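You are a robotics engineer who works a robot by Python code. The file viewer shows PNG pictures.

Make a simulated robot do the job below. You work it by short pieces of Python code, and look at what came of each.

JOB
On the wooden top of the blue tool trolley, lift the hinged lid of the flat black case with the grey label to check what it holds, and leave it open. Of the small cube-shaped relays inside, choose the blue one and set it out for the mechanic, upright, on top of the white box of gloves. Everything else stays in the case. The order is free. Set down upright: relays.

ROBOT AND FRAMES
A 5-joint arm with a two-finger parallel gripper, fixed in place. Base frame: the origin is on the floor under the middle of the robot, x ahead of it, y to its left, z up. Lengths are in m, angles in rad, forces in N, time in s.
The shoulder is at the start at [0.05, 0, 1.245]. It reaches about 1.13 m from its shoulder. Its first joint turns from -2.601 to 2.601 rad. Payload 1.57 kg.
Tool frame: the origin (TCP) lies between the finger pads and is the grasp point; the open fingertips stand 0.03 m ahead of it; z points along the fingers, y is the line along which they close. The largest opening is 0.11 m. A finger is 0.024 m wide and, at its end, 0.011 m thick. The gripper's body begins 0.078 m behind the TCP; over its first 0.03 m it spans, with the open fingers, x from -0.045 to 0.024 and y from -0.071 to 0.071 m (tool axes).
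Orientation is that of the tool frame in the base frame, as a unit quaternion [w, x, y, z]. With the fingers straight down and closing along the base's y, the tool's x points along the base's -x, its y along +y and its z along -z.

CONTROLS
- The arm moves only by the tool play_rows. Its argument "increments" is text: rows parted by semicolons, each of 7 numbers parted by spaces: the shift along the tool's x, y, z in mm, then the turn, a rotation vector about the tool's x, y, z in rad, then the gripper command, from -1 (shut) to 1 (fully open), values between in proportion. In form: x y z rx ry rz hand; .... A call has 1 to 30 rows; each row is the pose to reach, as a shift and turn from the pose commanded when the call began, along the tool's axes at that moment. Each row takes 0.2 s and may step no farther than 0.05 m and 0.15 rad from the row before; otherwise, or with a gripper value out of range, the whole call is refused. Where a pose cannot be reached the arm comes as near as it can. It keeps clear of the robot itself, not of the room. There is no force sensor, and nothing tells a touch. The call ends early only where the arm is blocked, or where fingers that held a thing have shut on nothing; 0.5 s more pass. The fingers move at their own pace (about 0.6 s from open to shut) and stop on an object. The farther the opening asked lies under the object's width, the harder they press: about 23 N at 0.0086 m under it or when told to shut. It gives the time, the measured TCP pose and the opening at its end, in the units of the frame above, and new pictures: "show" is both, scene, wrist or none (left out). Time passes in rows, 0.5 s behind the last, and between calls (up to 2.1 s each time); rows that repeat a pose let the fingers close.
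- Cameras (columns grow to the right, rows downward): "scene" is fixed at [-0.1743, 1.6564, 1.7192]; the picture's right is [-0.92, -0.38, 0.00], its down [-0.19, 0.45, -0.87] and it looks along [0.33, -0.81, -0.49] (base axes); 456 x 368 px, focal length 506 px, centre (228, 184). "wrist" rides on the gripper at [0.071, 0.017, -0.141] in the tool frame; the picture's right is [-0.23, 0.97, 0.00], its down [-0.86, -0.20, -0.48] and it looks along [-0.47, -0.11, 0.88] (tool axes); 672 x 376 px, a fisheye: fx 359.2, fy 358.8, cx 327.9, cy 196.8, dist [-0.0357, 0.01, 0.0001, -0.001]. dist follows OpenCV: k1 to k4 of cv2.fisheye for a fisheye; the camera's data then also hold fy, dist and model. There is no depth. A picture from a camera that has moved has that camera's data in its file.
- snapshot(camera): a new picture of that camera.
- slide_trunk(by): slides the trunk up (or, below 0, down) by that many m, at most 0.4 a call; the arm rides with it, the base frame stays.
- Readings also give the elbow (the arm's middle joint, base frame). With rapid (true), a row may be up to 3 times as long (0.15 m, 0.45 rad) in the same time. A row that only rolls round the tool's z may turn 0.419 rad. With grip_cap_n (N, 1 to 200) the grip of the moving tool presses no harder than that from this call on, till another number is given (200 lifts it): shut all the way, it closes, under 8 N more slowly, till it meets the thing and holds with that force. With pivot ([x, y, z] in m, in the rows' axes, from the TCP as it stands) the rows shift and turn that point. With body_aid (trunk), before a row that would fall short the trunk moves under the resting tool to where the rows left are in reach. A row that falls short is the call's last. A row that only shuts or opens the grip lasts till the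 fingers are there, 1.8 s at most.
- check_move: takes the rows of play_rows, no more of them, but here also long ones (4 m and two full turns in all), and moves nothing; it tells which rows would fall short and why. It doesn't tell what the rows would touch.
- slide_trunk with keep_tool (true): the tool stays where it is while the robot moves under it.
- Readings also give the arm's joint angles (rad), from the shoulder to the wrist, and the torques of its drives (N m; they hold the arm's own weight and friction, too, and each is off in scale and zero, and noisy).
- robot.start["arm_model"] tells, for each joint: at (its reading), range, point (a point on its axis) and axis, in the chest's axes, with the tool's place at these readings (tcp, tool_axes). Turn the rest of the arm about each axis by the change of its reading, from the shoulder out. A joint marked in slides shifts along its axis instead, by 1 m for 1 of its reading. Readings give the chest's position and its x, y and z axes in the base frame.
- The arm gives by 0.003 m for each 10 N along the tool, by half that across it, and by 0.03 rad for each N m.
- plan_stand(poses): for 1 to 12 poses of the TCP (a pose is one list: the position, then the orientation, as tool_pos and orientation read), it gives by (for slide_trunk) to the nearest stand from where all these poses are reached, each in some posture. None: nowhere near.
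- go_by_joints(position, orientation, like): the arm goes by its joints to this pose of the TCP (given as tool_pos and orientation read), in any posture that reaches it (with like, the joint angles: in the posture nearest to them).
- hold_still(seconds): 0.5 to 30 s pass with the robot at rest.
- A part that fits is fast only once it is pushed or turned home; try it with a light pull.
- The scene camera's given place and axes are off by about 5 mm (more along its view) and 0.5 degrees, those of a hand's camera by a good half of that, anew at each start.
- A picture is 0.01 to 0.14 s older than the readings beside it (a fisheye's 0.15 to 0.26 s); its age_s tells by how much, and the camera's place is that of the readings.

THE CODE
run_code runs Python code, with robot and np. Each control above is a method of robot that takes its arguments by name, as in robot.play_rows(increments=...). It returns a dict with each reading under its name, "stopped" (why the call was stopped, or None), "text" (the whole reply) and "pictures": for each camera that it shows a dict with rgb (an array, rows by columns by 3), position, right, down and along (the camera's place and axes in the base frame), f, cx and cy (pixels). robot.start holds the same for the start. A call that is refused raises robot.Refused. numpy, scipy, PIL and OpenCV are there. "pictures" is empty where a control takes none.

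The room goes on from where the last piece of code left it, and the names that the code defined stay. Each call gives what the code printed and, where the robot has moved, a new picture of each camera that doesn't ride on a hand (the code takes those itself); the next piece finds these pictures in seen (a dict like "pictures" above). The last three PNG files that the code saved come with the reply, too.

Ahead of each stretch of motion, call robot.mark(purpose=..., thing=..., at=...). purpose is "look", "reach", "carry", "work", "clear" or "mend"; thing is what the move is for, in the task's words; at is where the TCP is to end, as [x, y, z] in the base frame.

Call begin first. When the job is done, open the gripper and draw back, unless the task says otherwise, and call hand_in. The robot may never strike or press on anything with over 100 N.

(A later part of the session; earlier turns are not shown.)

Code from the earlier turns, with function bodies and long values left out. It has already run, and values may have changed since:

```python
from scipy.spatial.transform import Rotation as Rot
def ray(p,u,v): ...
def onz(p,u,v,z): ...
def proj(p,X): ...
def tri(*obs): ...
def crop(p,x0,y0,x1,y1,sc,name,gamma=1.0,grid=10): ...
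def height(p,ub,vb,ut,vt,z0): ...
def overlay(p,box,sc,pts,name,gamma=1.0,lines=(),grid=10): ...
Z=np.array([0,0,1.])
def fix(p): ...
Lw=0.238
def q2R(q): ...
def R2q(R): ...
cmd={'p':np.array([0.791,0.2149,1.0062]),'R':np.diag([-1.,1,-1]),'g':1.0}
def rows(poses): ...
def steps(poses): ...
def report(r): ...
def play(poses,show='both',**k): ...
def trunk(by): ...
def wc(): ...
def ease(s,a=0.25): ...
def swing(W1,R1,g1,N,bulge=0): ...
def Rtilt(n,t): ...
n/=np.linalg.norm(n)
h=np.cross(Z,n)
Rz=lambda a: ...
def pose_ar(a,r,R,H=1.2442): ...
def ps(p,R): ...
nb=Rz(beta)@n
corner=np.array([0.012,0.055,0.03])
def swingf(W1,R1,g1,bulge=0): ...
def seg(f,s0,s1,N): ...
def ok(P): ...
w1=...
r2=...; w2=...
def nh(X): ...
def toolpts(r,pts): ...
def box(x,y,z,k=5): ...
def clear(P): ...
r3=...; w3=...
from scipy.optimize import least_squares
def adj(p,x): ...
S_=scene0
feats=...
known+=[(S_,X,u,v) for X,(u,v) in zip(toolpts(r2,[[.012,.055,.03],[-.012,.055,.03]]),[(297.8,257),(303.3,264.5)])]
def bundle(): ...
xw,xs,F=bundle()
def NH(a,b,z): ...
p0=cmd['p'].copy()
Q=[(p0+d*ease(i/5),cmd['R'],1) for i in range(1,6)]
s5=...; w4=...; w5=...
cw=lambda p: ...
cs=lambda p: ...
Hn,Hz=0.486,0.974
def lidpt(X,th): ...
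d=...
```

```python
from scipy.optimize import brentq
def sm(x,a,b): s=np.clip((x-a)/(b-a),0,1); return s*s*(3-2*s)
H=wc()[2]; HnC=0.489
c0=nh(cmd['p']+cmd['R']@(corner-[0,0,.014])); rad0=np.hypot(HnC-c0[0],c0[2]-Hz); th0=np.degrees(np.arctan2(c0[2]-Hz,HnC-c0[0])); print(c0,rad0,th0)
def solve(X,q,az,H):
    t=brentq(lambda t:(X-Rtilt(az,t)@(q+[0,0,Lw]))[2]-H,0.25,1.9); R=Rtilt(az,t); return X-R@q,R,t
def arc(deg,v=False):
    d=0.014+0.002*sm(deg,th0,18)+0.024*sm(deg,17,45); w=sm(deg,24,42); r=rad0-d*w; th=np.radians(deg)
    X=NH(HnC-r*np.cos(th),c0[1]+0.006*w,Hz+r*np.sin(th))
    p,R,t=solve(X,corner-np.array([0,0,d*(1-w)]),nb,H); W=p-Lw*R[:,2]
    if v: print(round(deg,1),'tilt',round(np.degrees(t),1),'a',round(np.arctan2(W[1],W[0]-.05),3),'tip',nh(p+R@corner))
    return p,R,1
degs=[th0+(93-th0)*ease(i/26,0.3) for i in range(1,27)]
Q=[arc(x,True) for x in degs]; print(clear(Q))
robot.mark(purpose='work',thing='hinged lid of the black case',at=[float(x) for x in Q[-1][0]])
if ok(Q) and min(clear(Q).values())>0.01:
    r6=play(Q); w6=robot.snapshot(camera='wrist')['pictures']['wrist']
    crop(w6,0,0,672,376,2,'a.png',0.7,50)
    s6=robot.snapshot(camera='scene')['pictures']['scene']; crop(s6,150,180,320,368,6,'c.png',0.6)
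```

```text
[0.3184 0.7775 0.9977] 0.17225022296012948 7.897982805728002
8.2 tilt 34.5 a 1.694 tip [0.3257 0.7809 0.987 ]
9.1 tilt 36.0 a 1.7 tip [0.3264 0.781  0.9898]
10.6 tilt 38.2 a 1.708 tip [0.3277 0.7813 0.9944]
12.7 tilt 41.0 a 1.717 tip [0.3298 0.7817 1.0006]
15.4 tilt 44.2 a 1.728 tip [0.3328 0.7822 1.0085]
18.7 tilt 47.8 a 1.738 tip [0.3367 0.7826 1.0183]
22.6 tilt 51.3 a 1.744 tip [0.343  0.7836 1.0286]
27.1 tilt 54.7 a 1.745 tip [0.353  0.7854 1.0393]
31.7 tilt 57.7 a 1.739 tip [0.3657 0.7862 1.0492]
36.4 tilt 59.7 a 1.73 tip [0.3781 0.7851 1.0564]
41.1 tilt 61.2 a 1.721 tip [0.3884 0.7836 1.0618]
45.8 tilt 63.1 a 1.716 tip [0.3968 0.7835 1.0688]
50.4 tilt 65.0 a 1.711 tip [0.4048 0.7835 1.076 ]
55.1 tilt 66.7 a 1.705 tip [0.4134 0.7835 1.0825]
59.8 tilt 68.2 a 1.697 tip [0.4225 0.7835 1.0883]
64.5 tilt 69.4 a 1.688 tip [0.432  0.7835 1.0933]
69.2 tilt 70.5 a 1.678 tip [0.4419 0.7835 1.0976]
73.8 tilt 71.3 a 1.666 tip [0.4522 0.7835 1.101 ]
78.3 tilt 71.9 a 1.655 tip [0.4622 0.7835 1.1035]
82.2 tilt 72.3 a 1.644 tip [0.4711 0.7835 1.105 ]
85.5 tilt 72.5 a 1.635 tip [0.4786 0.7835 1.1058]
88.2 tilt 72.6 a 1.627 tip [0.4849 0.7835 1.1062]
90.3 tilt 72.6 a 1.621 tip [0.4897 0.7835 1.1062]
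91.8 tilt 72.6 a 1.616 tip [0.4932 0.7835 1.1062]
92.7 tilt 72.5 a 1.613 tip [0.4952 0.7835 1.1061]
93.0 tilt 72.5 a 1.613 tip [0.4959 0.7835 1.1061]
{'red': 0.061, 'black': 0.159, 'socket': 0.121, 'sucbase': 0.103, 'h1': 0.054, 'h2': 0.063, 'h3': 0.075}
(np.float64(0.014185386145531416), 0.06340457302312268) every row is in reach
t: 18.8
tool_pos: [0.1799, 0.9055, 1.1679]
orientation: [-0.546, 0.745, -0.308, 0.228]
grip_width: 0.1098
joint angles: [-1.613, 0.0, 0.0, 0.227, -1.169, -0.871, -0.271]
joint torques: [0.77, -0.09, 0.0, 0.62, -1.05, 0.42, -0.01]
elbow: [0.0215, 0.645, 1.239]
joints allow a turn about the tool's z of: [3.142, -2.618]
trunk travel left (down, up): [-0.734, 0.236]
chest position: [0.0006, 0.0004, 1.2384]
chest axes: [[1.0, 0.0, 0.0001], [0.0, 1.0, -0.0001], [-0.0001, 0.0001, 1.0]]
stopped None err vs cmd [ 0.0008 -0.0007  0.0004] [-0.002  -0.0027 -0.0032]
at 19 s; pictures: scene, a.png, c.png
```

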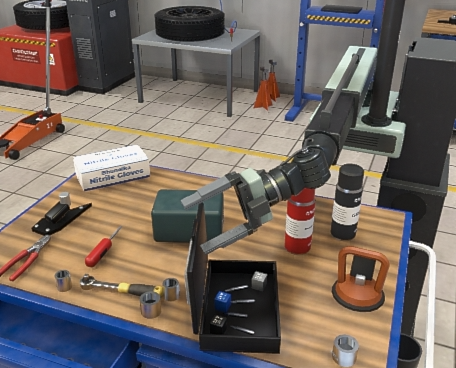

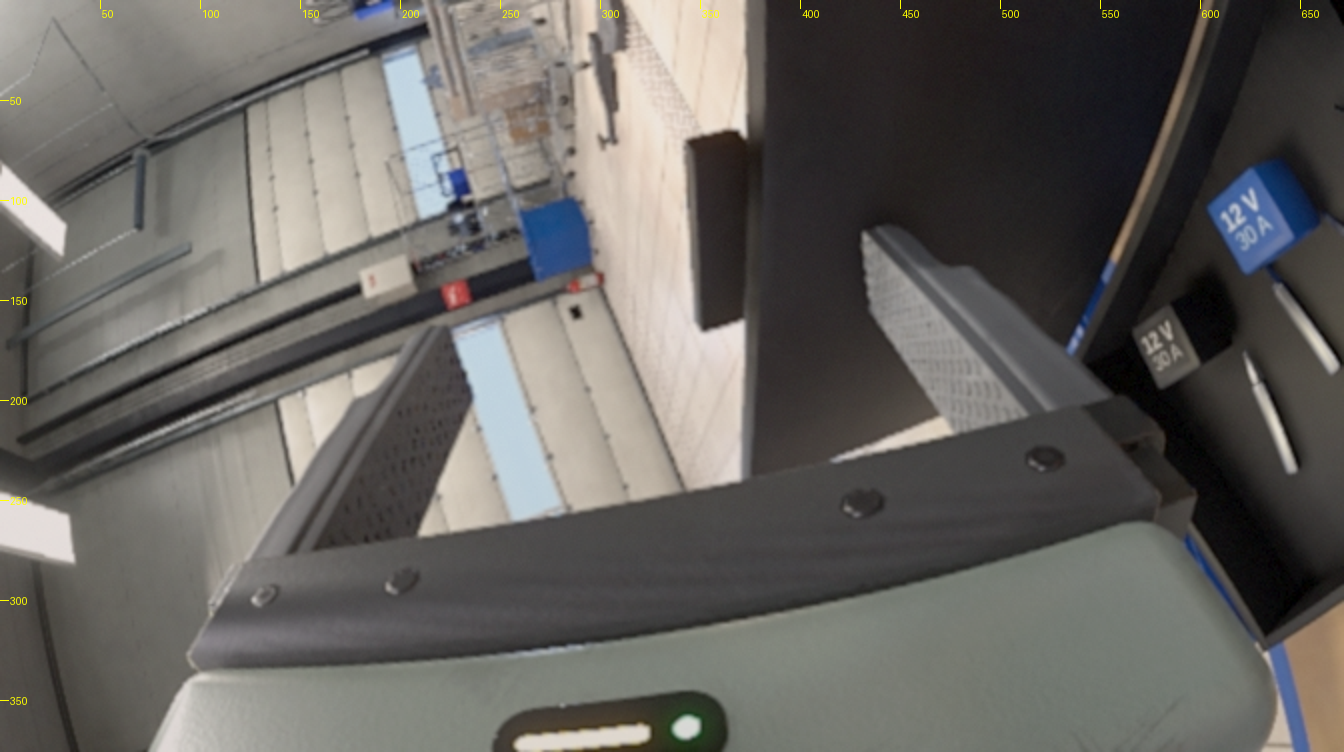

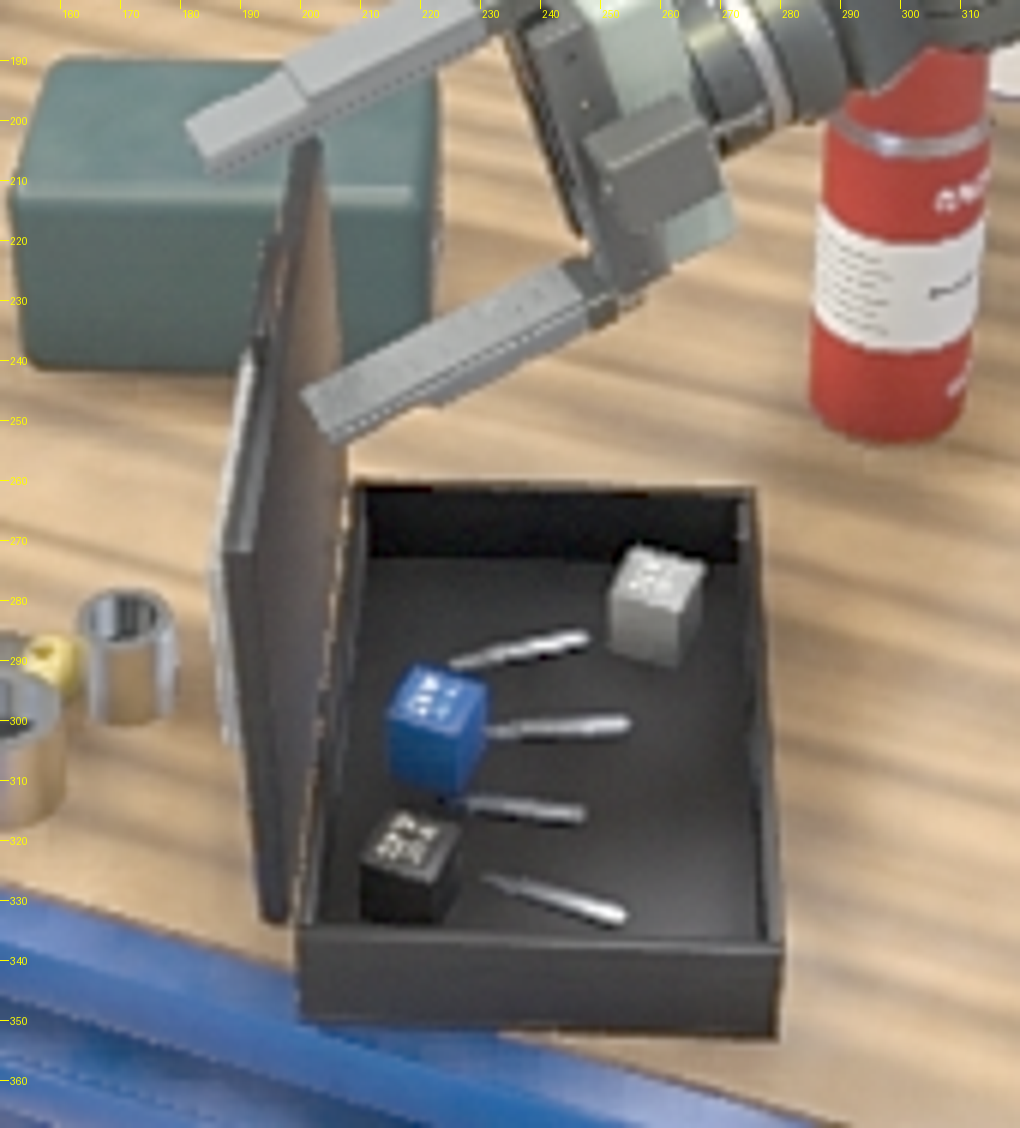

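```python
crop(w6,555,65,672,205,8,'a.png',0.6)
acc=np.mean([robot.snapshot(camera='scene')['pictures']['scene']['rgb'].astype(float) for i in range(4)],0); s6=dict(s6); s6['rgb']=acc.astype(np.uint8)
crop(s6,195,275,255,345,15,'b.png',0.6,5)
print('lid top far inner corner',[nh(onz(cs(s6),192,271.5,z)) for z in (1.13,1.135)])
print('tab',[nh(tri((cw(w6),*a),(cs(s6),*b))[0]) for a,b in [((348,165),(193,236.5)),((343,71),(195,219))]])
print('rim',[nh(onz(cs(s6),u,v,0.973)) for u,v in [(199.7,334.5),(280.5,337.5),(275.7,261),(209,259.7)]])
print('blue top',[nh(onz(cw(w6),u,v,0.963)) for u,v in [(604,104),(626.5,83),(645.5,115),(622.5,137.5)]])
print('blue top s',[nh(onz(cs(s6),u,v,0.963)) for u,v in [(214.5,299.5),(219.5,290.5),(231.3,293.5),(226,302.7)]])
```

```text
lid top far inner corner [array([0.5005, 0.8998, 1.13  ]), array([0.4997, 0.9059, 1.135 ])]
tab [array([0.5077, 0.8145, 1.1473]), array([0.509 , 0.7543, 1.1473])]
rim [array([0.4901, 0.8995, 0.973 ]), array([0.3327, 0.9003, 0.973 ]), array([0.3317, 0.6629, 0.973 ]), array([0.4887, 0.6652, 0.973 ])]
blue top [array([0.4723, 0.791 , 0.963 ]), array([0.4628, 0.7651, 0.963 ]), array([0.4398, 0.7741, 0.963 ]), array([0.4471, 0.8012, 0.963 ])]
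blue top s [array([0.4681, 0.7888, 0.963 ]), array([0.4589, 0.7598, 0.963 ]), array([0.4326, 0.7683, 0.963 ]), array([0.443 , 0.7976, 0.963 ])]
at 19 s; pictures: a.png, b.png
```

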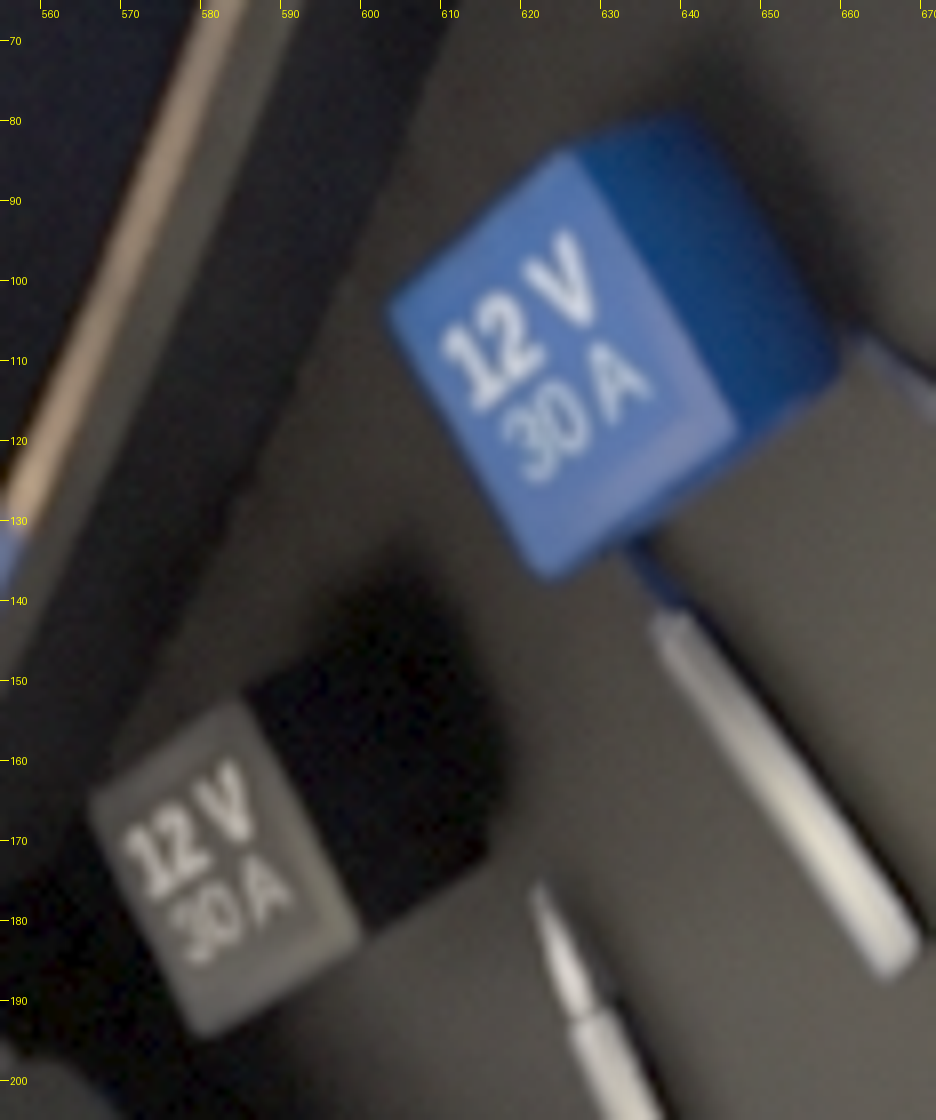

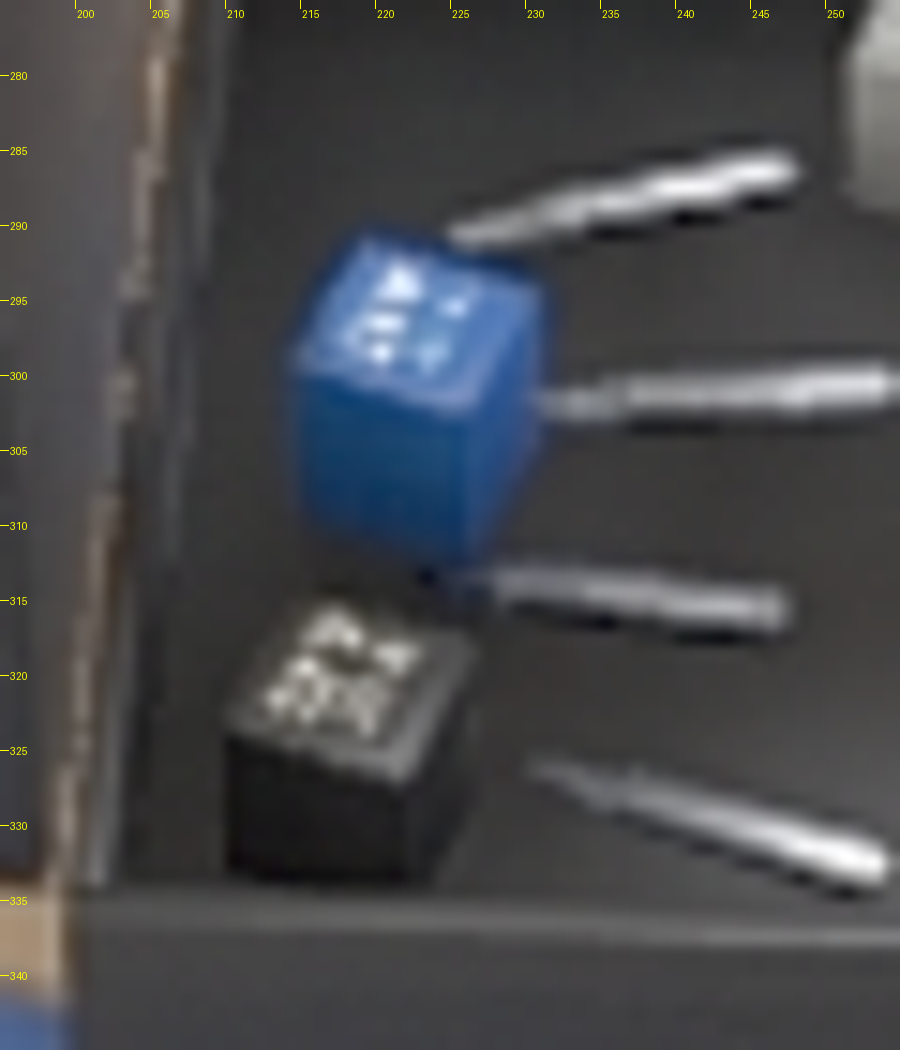

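```python
Q=[arc(93+(103-93)*ease(i/6,0.3)) for i in range(1,7)]
robot.mark(purpose='work',thing='hinged lid of the black case',at=[float(x) for x in Q[-1][0]])
if ok(Q):
    r7=play(Q); w7=robot.snapshot(camera='wrist')['pictures']['wrist']
    crop(w7,0,0,672,376,2,'a.png',0.7,50)
    s7=robot.snapshot(camera='scene')['pictures']['scene']; crop(s7,150,180,320,368,6,'c.png',0.6)
```

```text
(np.float64(0.0056925926041863075), 0.003743384585184368) every row is in reach
t: 20.2
tool_pos: [0.2, 0.915, 1.1651]
orientation: [-0.542, 0.748, -0.311, 0.225]
grip_width: 0.1096
joint angles: [-1.585, 0.0, 0.0, 0.234, -1.141, -0.848, -0.295]
joint torques: [2.06, -0.09, 0.0, 1.32, -0.79, 0.22, -0.04]
elbow: [0.0412, 0.6536, 1.2383]
joints allow a turn about the tool's z of: [3.316, -2.618]
trunk travel left (down, up): [-0.734, 0.236]
chest position: [0.0005, 0.0002, 1.2384]
chest axes: [[1.0, 0.0, 0.0002], [0.0, 1.0, 0.0001], [-0.0002, -0.0001, 1.0]]
stopped None err vs cmd [-0.0011  0.0003  0.0006] [ 0.0014 -0.0007 -0.0044]
at 20 s; pictures: scene, a.png, c.png
```

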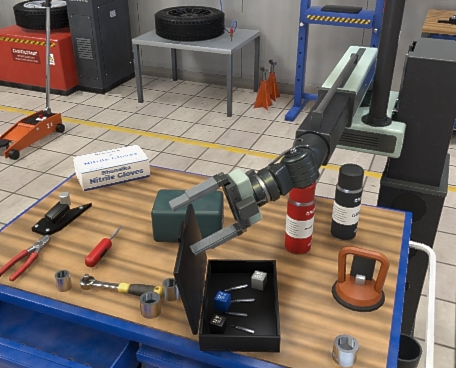

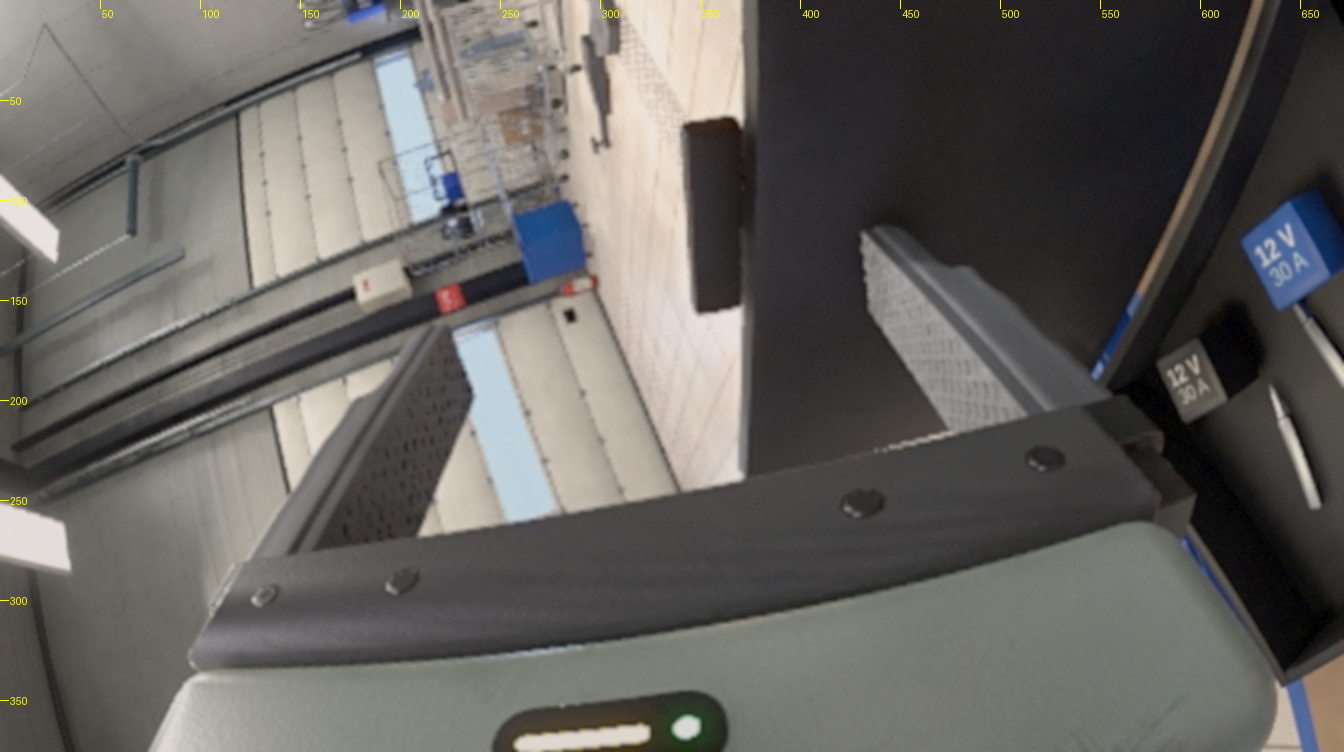

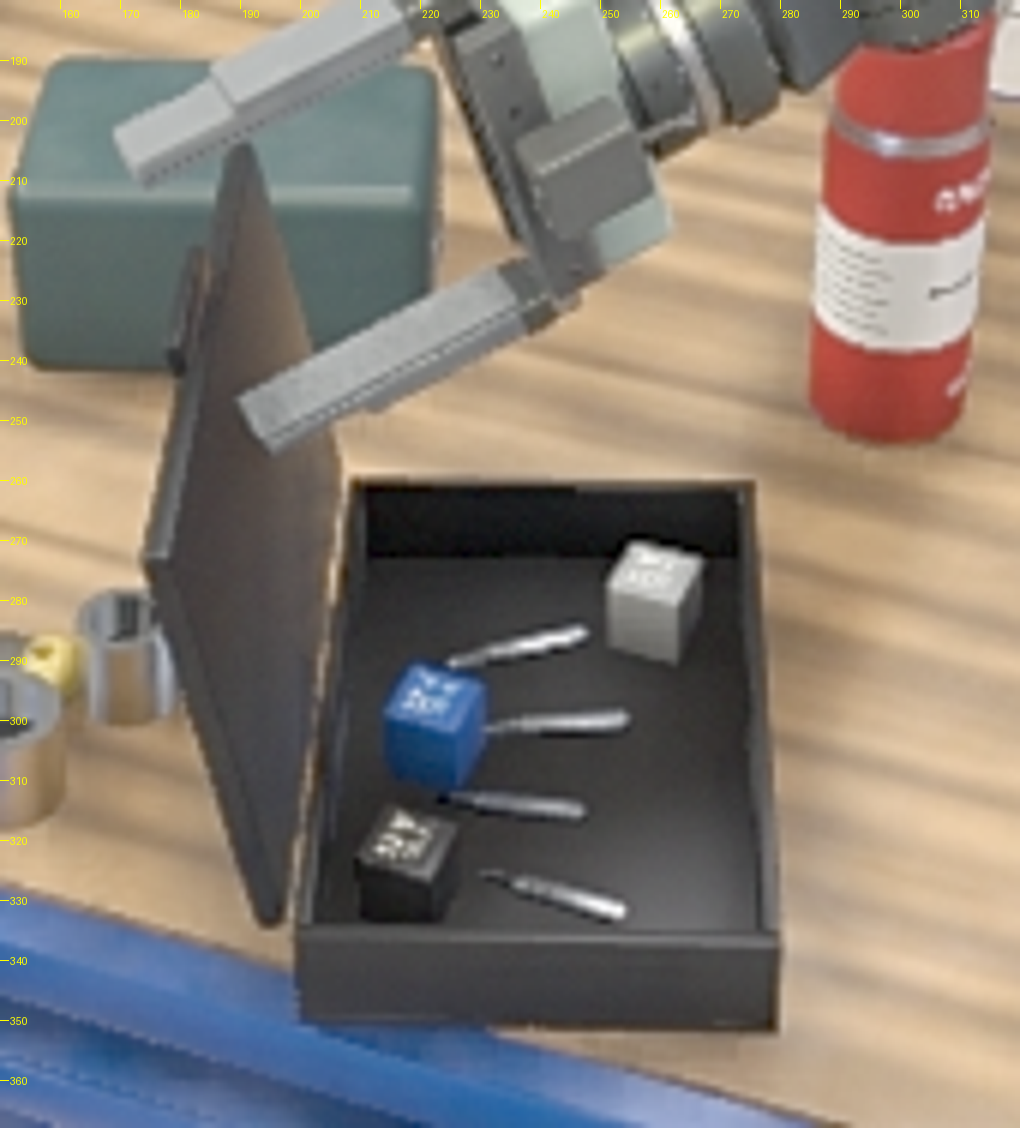

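```python
print('black',[nh(onz(cs(s6),u,v,0.963)) for u,v in [(210,323.5),(215.5,315),(226.7,318),(222,327)]])
rel=NH(0.4525,0.780,0.955); az=np.radians(1.0); tau=np.radians(15)
def Rg(az,t,roll=np.pi/2): return Rtilt(np.array([np.cos(az),np.sin(az),0]),t)@Rz(roll)
Rgr=Rg(az,tau); print(Rgr,rel)
pg=rel-Rgr[:,2]*0.0215; print(pg,pg-Lw*Rgr[:,2])
def hand(g):
    w=(g+1)/2*0.055
    return np.vstack([box((-.024,.024),(-.075,.075),(-.125,-.078)),box((-.045,-.02),(0,.071),(-.125,-.078)),box((.045,.10),(-.01,.045),(-.17,-.12)),box((-.045,.045),(-.045,.045),(-.27,-.125)),box((-.012,.012),(w,w+.012),(-.078,0.03)),box((-.012,.012),(-w-.012,-w),(-.078,0.03))])
def boxd(X,lo,hi): return np.linalg.norm(np.maximum(np.maximum(np.array(lo)-X,X-np.array(hi)),0),axis=1).min()
def caseclear(p,R,g,th=101):
    X=(p+hand(g)@R.T)@np.column_stack([n,h,Z]); t=np.radians(th); a=X[:,0]-0.494; b=X[:,2]-0.974
    L=np.column_stack([-a*np.cos(t)+b*np.sin(t),X[:,1],a*np.sin(t)+b*np.cos(t)])
    walls=min(boxd(X,(.332,.663,.9),(.337,.9,.975)),boxd(X,(.485,.663,.9),(.49,.9,.975)),boxd(X,(.332,.663,.9),(.49,.668,.975)),boxd(X,(.332,.895,.9),(.49,.9,.975)))
    return np.array([boxd(L,(0,.663,0),(.172,.9,.01)),walls,X[:,2].min()])
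p0=cmd['p'].copy(); t0=np.arccos(-cmd['R'][2,2]); az0=np.arctan2(nb[1],nb[0]); H=wc()[2]; gpre=0.052/0.055-1
def f(s):
    t=t0+(tau-t0)*(0.5*s+0.5*s*s); R=Rg(az0+(az-az0)*sm(s,0.0,1),t,np.pi/2*sm(s,0.05,0.95))
    p=p0+(pg-p0)*s-n*0.035*np.sin(np.pi*s); p[2]=H+Lw*R[2,2]
    return p,R,1+(gpre-1)*sm(s,0.25,0.7)
Q=seg(f,0,1,24)
for q in Q: print(nh(q[0]),round(q[2],2),caseclear(*q))
print(clear(Q)); ok(Q)
```

```text
black [array([0.4729, 0.8594, 0.963 ]), array([0.4632, 0.835 , 0.963 ]), array([0.4396, 0.8425, 0.963 ]), array([0.448 , 0.8679, 0.963 ])]
[[-0.9658 -0.0175  0.2588]
 [-0.0169  0.9998  0.0045]
 [-0.2588 -0.     -0.9659]] [0.1566 0.8881 0.955 ]
[0.151  0.888  0.9758] [0.0894 0.8869 1.2057]
[0.5027 0.7896 1.164 ] 1.0 [0.0011 0.1168 1.0909]
[0.5004 0.7895 1.1624] 1.0 [0.0034 0.1149 1.0893]
[0.4966 0.7893 1.1596] 1.0 [0.0073 0.1117 1.0865]
[0.4912 0.7891 1.1556] 1.0 [0.0129 0.1074 1.0823]
[0.4845 0.7888 1.1502] 1.0 [0.0204 0.1016 1.0766]
[0.4766 0.7884 1.1431] 1.0 [0.0298 0.0942 1.0691]
[0.4685 0.7879 1.1348] 1.0 [0.0265 0.0875 1.0605]
[0.461  0.7875 1.1261] 0.99 [0.0168 0.0833 1.0524]
[0.4544 0.787  1.1169] 0.9 [0.0132 0.082  1.0463]
[0.4487 0.7866 1.1074] 0.76 [0.0173 0.0817 1.0418]
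[0.444  0.7862 1.0976] 0.58 [0.0211 0.0807 1.0382]
[0.4404 0.7857 1.0875] 0.39 [0.0257 0.0783 1.0346]
[0.4378 0.7853 1.0774] 0.2 [0.0305 0.0742 1.0302]
[0.4362 0.7849 1.0673] 0.05 [0.0349 0.0688 1.0247]
[0.4357 0.7844 1.0573] -0.04 [0.0385 0.0618 1.0182]
[0.436  0.784  1.0476] -0.05 [0.0404 0.0535 1.0109]
[0.4372 0.7836 1.0383] -0.05 [0.0344 0.0445 1.0036]
[0.4391 0.7831 1.0296] -0.05 [0.0288 0.0353 0.9963]
[0.4413 0.7827 1.0224] -0.05 [0.0243 0.0269 0.9897]
[0.4433 0.7824 1.017 ] -0.05 [0.0212 0.0204 0.9847]
[0.445  0.7821 1.0133] -0.05 [0.0194 0.0158 0.981 ]
[0.4462 0.782  1.0109] -0.05 [0.0183 0.0129 0.9787]
[0.447  0.7819 1.0095] -0.05 [0.0177 0.0113 0.9774]
[0.4472 0.7818 1.0091] -0.05 [0.0175 0.0108 0.977 ]
{'red': 0.081, 'black': 0.189, 'socket': 0.133, 'sucbase': 0.143, 'h1': 0.089, 'h2': 0.099, 'h3': 0.114}
(np.float64(0.011586173138854981), 0.20095641339379217) every row is in reach
at 20 s; pictures: scene
```

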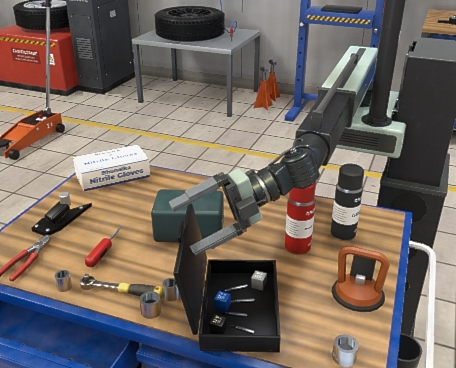

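```python
def f(s):
    t=t0+(tau-t0)*(0.4*s+0.6*s*s); k=0.6*s+0.4*sm(s,0.05,1); R=Rg(az0+(az-az0)*(0.5*s+0.5*s*s),t,np.pi/2*k)
    p=p0+(pg-p0)*s-n*0.045*np.sin(np.pi*s); p[2]=H+Lw*R[2,2]
    return p,R,1+(gpre-1)*sm(s,0.2,0.7)
Q=seg(f,0,1,28)
print(np.array([caseclear(*q) for q in Q]).T, clear(Q))
robot.mark(purpose='reach',thing='blue relay',at=[float(x) for x in pg])
if ok(Q) and steps(Q)[1]<0.15:
    r8=play(Q); w8=robot.snapshot(camera='wrist')['pictures']['wrist']
    crop(w8,0,0,672,376,2,'a.png',0.7,50)
    s8=robot.snapshot(camera='scene')['pictures']['scene']; crop(s8,150,180,320,368,6,'c.png',0.6)
```

```text
[[0.0011 0.0033 0.0071 0.0124 0.0192 0.0274 0.0369 0.0314 0.025  0.0234
  0.0254 0.03   0.0329 0.0356 0.0379 0.0396 0.0406 0.0409 0.0409 0.0408
  0.0409 0.035  0.0294 0.025  0.0216 0.0193 0.0179 0.0175]
 [0.1171 0.1159 0.1141 0.1111 0.107  0.1024 0.0975 0.0937 0.092  0.0917
  0.0919 0.0918 0.091  0.089  0.086  0.0815 0.076  0.069  0.0603 0.0512
  0.0419 0.0331 0.0259 0.0202 0.016  0.0131 0.0114 0.0108]
 [1.0911 1.09   1.0882 1.0856 1.082  1.0774 1.0717 1.0655 1.0601 1.0556
  1.0517 1.0479 1.044  1.0396 1.0346 1.029  1.0226 1.0157 1.0087 1.0019
  0.9955 0.9898 0.9854 0.9821 0.9797 0.9782 0.9773 0.977 ]] {'red': 0.079, 'black': 0.189, 'socket': 0.138, 'sucbase': 0.137, 'h1': 0.08, 'h2': 0.09, 'h3': 0.104}
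(np.float64(0.01046943148400935), 0.13628676011533553) every row is in reach
t: 26.1
tool_pos: [0.1507, 0.888, 1.0091]
orientation: [0.13, -0.012, 0.991, 0.001]
grip_width: 0.0511
joint angles: [-1.525, 0.0, 0.0, 0.368, -0.262, -1.555, 1.504]
joint torques: [0.41, -0.1, 0.02, 0.27, -0.23, 0.0, -0.03]
elbow: [0.0843, 0.7876, 1.2373]
joints allow a turn about the tool's z of: [1.396, -4.363]
trunk travel left (down, up): [-0.734, 0.236]
chest position: [0.0001, -0.0, 1.2388]
chest axes: [[1.0, 0.0, 0.0001], [0.0, 1.0, -0.0001], [-0.0001, 0.0001, 1.0]]
stopped None err vs cmd [-0.0003  0.     -0.    ] [-0.0012  0.0009  0.0066]
at 26 s; pictures: scene, a.png, c.png
```

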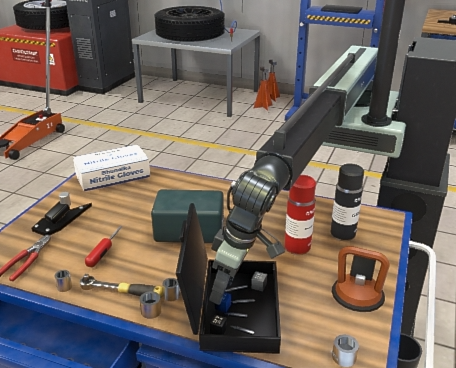

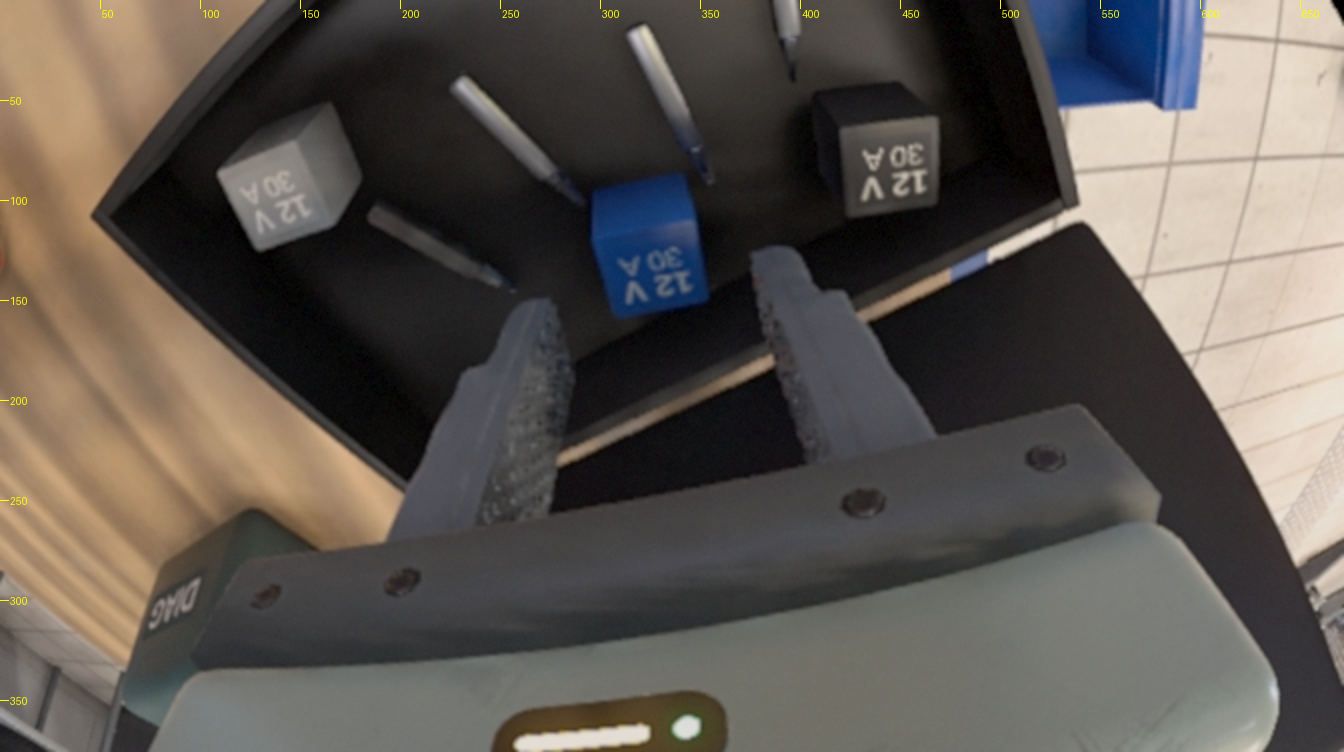

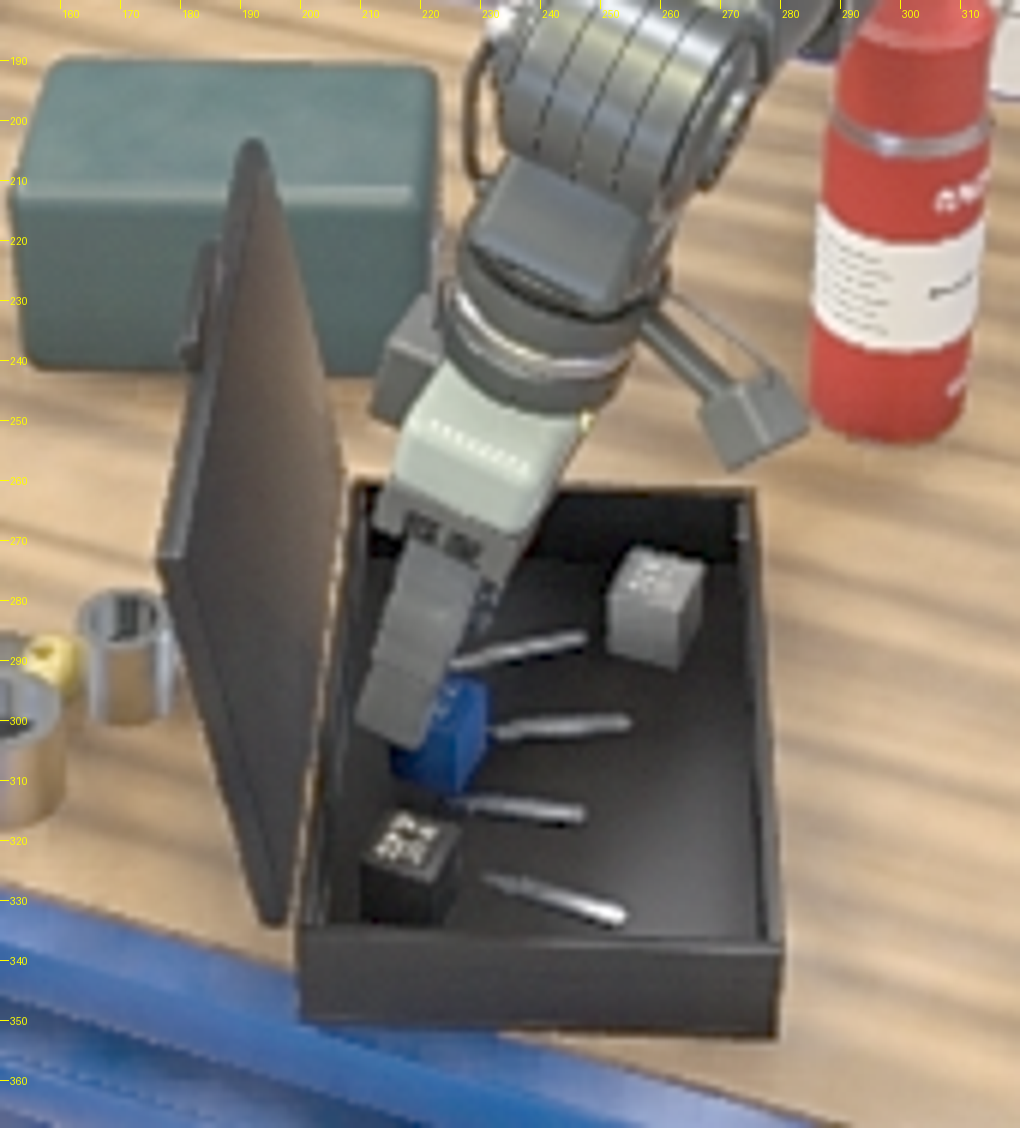

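```python
top8=[(354.5,150.5),(307,159.5),(296,118.5),(345.5,109)]
tops=[(214.3,299.3),(219.5,290.5),(231.3,293.7),(226,302.7)]
top6=[(603,104),(626,83.3),(647,118.5),(623,138.3)]
for a,b,c in zip(top8,tops,top6):
    print(tri((cw(w8),*a),(cs(s6),*b)),tri((cw(w8),*a),(cw(w6),*c)),onz(cw(w8),*a,0.963))
print('height',[height(cw(w8),*t,*b,0.963) for t,b in [((296,118.5),(296,95.5)),((345.5,109),(341.5,86.5))]])
print('rim',[nh(onz(cw(w8),*a,0.973)) for a in [(45,107.5),(540,102.5),(532,99.5),(290,222)]])
fing=[[pg+Rgr@np.array([x,s*y,.03]) for x,y in [(.012,.0255),(-.012,.0255),(-.012,.0365),(.012,.0365),(.012,.0255)]] for s in (1,-1)]
overlay(cw(w8),(240,60,420,200),7,toolpts(r8,[[.012,.0255,.03],[.012,-.0255,.03],[-.012,-.0255,.03]])+[onz(cw(w8),*a,0.963) for a in top8],'a.png',0.6,fing)
```

```text
(array([0.1683, 0.901 , 0.962 ]), [0.0009, 0.0009]) (array([0.1695, 0.9031, 0.9633]), [0.0032, 0.0032]) [0.1665 0.9012 0.963 ]
(array([0.1676, 0.8735, 0.964 ]), [0.0015, 0.0015]) (array([0.169 , 0.8755, 0.9637]), [0.003, 0.003]) [0.1666 0.8739 0.963 ]
(array([0.1392, 0.8743, 0.9655]), [0.0014, 0.0014]) (array([0.1417, 0.8759, 0.9635]), [0.0032, 0.0032]) [0.1389 0.8742 0.963 ]
(array([0.1411, 0.9004, 0.9615]), [0.001, 0.001]) (array([0.141 , 0.9023, 0.9648]), [0.0032, 0.0032]) [0.1391 0.9005 0.963 ]
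height [(array([0.1389, 0.8742, 0.963 ]), array([0.1388, 0.8738, 0.9354])), (array([0.1391, 0.9005, 0.963 ]), array([0.1391, 0.901 , 0.935 ]))]
rim [array([0.3307, 0.6643, 0.973 ]), array([0.4852, 0.899 , 0.973 ]), array([0.4807, 0.8942, 0.973 ]), array([0.4852, 0.732 , 0.973 ])]
at 26 s; pictures: a.png
```

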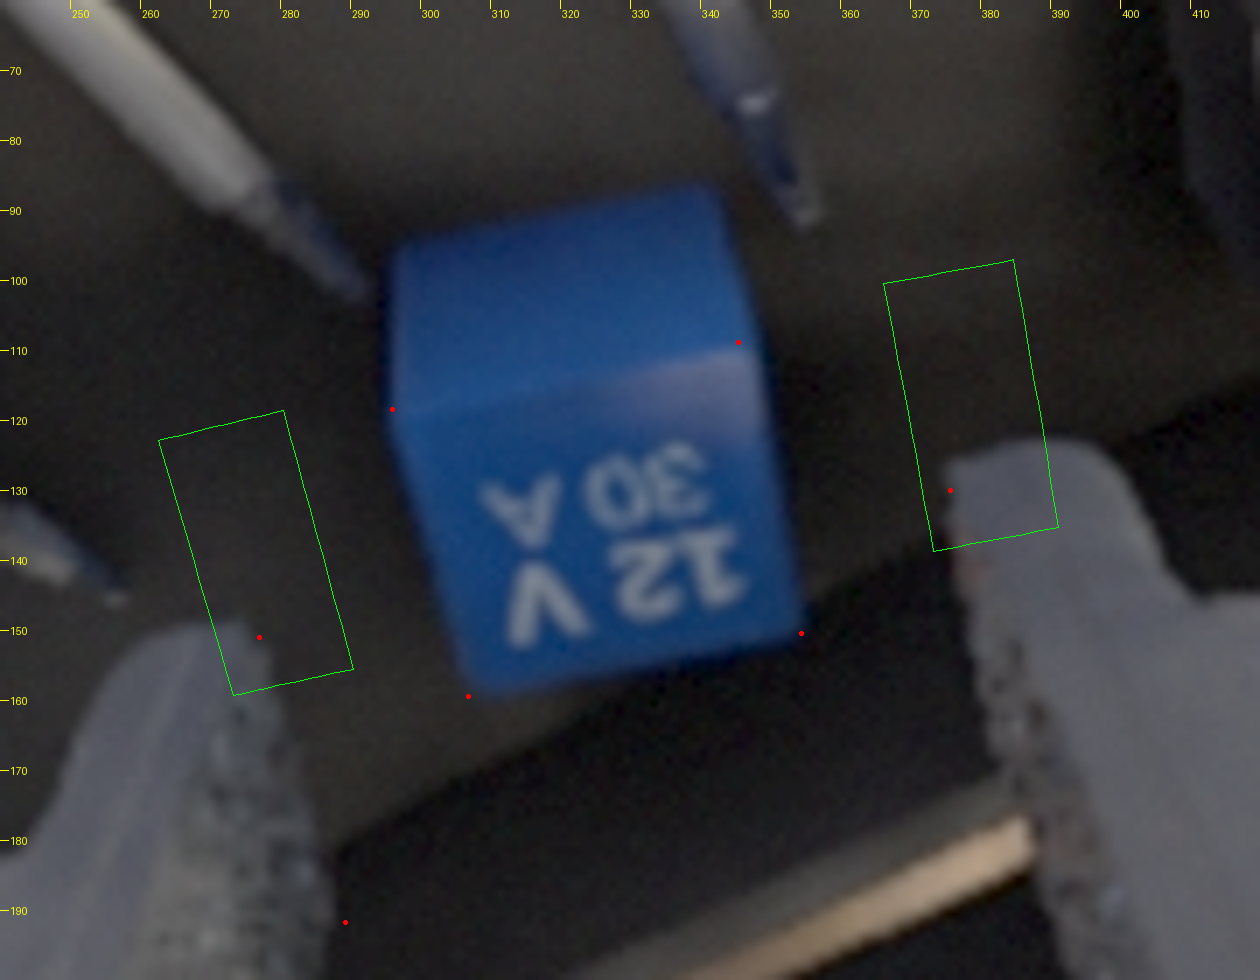

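```python
p0=cmd['p'].copy(); d=np.array([-0.005,-0.0005,0]); g2=0.047/0.055-1
pg=pg+d
robot.mark(purpose='reach',thing='blue relay',at=[float(x) for x in pg])
play([(p0+d*0.5,Rgr,g2),(p0+d,Rgr,g2)],show='none')
r9=trunk(float(pg[2]-cmd['p'][2]))
w9=robot.snapshot(camera='wrist')['pictures']['wrist']; crop(w9,200,40,480,260,4,'a.png',0.6,20)
r10=play([(cmd['p'].copy(),Rgr,-1)],grip_cap_n=15)
w10=robot.snapshot(camera='wrist')['pictures']['wrist']; crop(w10,200,40,480,260,4,'b.png',0.6,20)
```

```text
t: 27.0
tool_pos: [0.1477, 0.8882, 1.009]
orientation: [0.13, -0.007, 0.992, 0.0]
grip_width: 0.0471
joint angles: [-1.531, 0.0, 0.0, 0.368, -0.26, -1.559, 1.518]
joint torques: [0.11, -0.12, 0.01, -0.01, -0.26, 0.03, 0.0]
elbow: [0.0828, 0.7885, 1.2398]
joints allow a turn about the tool's z of: [1.396, -4.538]
trunk travel left (down, up): [-0.734, 0.236]
chest position: [0.0001, -0.0, 1.2388]
chest axes: [[1.0, 0.0, 0.0001], [0.0, 1.0, -0.0001], [-0.0001, 0.0001, 1.0]]
stopped None err vs cmd [ 0.0017  0.0007 -0.0001] [-0.0018  0.0012 -0.0036]
t: 27.9
tool_pos: [0.146, 0.8874, 0.9754]
orientation: [0.131, -0.008, 0.991, 0.0]
grip_width: 0.0471
joint angles: [-1.532, 0.0, 0.0, 0.368, -0.262, -1.559, 1.518]
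joint torques: [0.46, -0.09, 0.01, 0.3, -0.27, 0.0, 0.0]
elbow: [0.0804, 0.7854, 1.2105]
trunk travel left (down, up): [-0.701, 0.269]
chest position: [-0.0007, -0.0005, 1.205]
chest axes: [[1.0, 0.0, 0.0001], [0.0, 1.0, -0.0001], [-0.0001, 0.0001, 1.0]]
stopped None err vs cmd [-0.     -0.0001 -0.0004] [-0.0021 -0.0011 -0.0016]
t: 29.4
tool_pos: [0.1465, 0.8876, 0.977]
orientation: [0.131, -0.008, 0.991, 0.0]
grip_width: 0.0274
joint angles: [-1.531, 0.0, 0.0, 0.368, -0.26, -1.559, 1.518]
joint torques: [0.07, -0.11, 0.03, 0.1, -0.33, 0.04, 0.01]
elbow: [0.0804, 0.7854, 1.2105]
joints allow a turn about the tool's z of: [1.396, -4.538]
trunk travel left (down, up): [-0.701, 0.269]
chest position: [0.0, -0.0005, 1.2065]
chest axes: [[1.0, 0.0, 0.0001], [0.0, 1.0, -0.0001], [-0.0001, 0.0001, 1.0]]
stopped None err vs cmd [0.0005 0.0001 0.0012] [-0.0021 -0.0011 -0.0016]
at 29 s; pictures: scene, a.png, b.png
```

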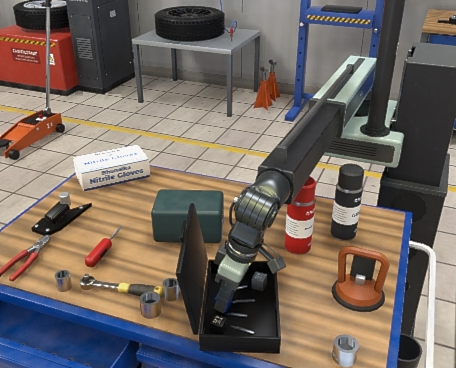

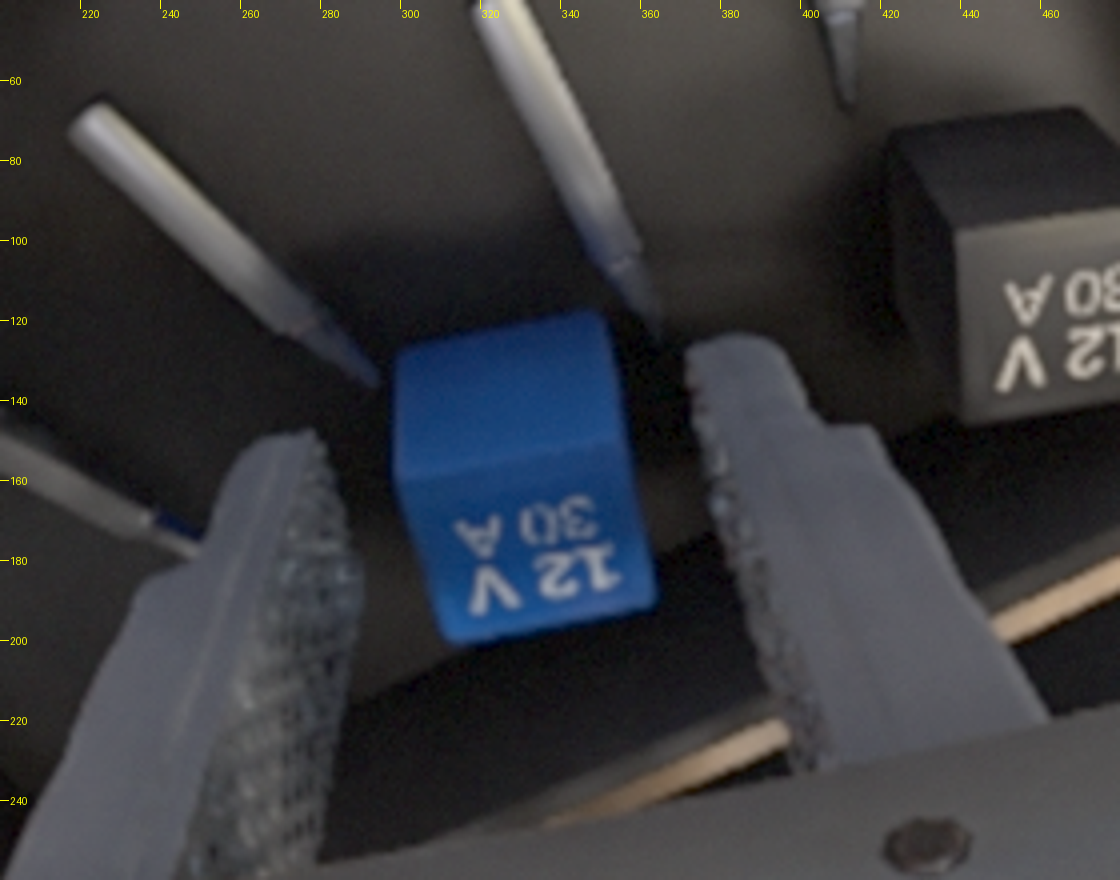

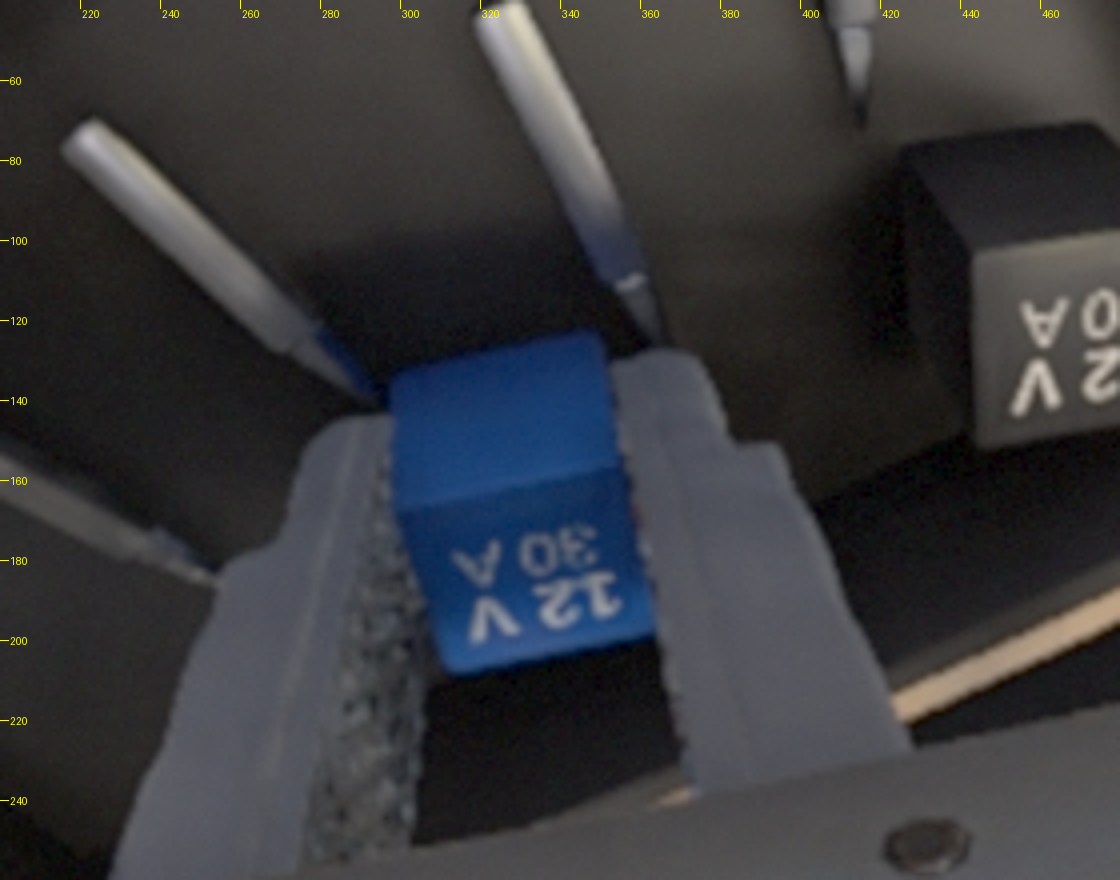

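```python
B,T=height(cs(S_),84,191,81.5,173.5,0.929); print(B,T)
G=np.array([onz(cs(S_),u,v,T[2]) for u,v in [(81.5,173.5),(148.5,159.3),(137.5,144.7),(73,157.3)]]); gc=G.mean(0); print(G,gc)
robot.mark(purpose='carry',thing='blue relay',at=[float(gc[0]),float(gc[1]),float(gc[2]+0.042)])
r11=trunk(0.245)
w11=robot.snapshot(camera='wrist')['pictures']['wrist']; crop(w11,0,0,672,376,2,'a.png',0.7,50)
```

```text
[0.7456 0.5822 0.929 ] [0.7451 0.5818 0.99  ]
[[0.7451 0.5818 0.99  ]
 [0.6076 0.4208 0.99  ]
 [0.6965 0.3405 0.99  ]
 [0.8364 0.5025 0.99  ]] [0.7214 0.4614 0.99  ]
t: 32.6
tool_pos: [0.1466, 0.8879, 1.2221]
orientation: [0.13, -0.007, 0.992, 0.0]
grip_width: 0.0273
joint angles: [-1.531, 0.0, 0.0, 0.368, -0.26, -1.559, 1.518]
joint torques: [-0.41, -0.11, 0.01, -0.09, -0.38, -0.01, 0.03]
elbow: [0.0812, 0.7869, 1.4527]
trunk travel left (down, up): [-0.946, 0.024]
chest position: [-0.0007, 0.0001, 1.4515]
chest axes: [[1.0, 0.0, 0.0001], [0.0, 1.0, -0.0002], [-0.0001, 0.0002, 1.0]]
stopped None err vs cmd [0.0006 0.0004 0.0013] [-0.0018  0.0012 -0.0036]
at 33 s; pictures: scene, a.png
```

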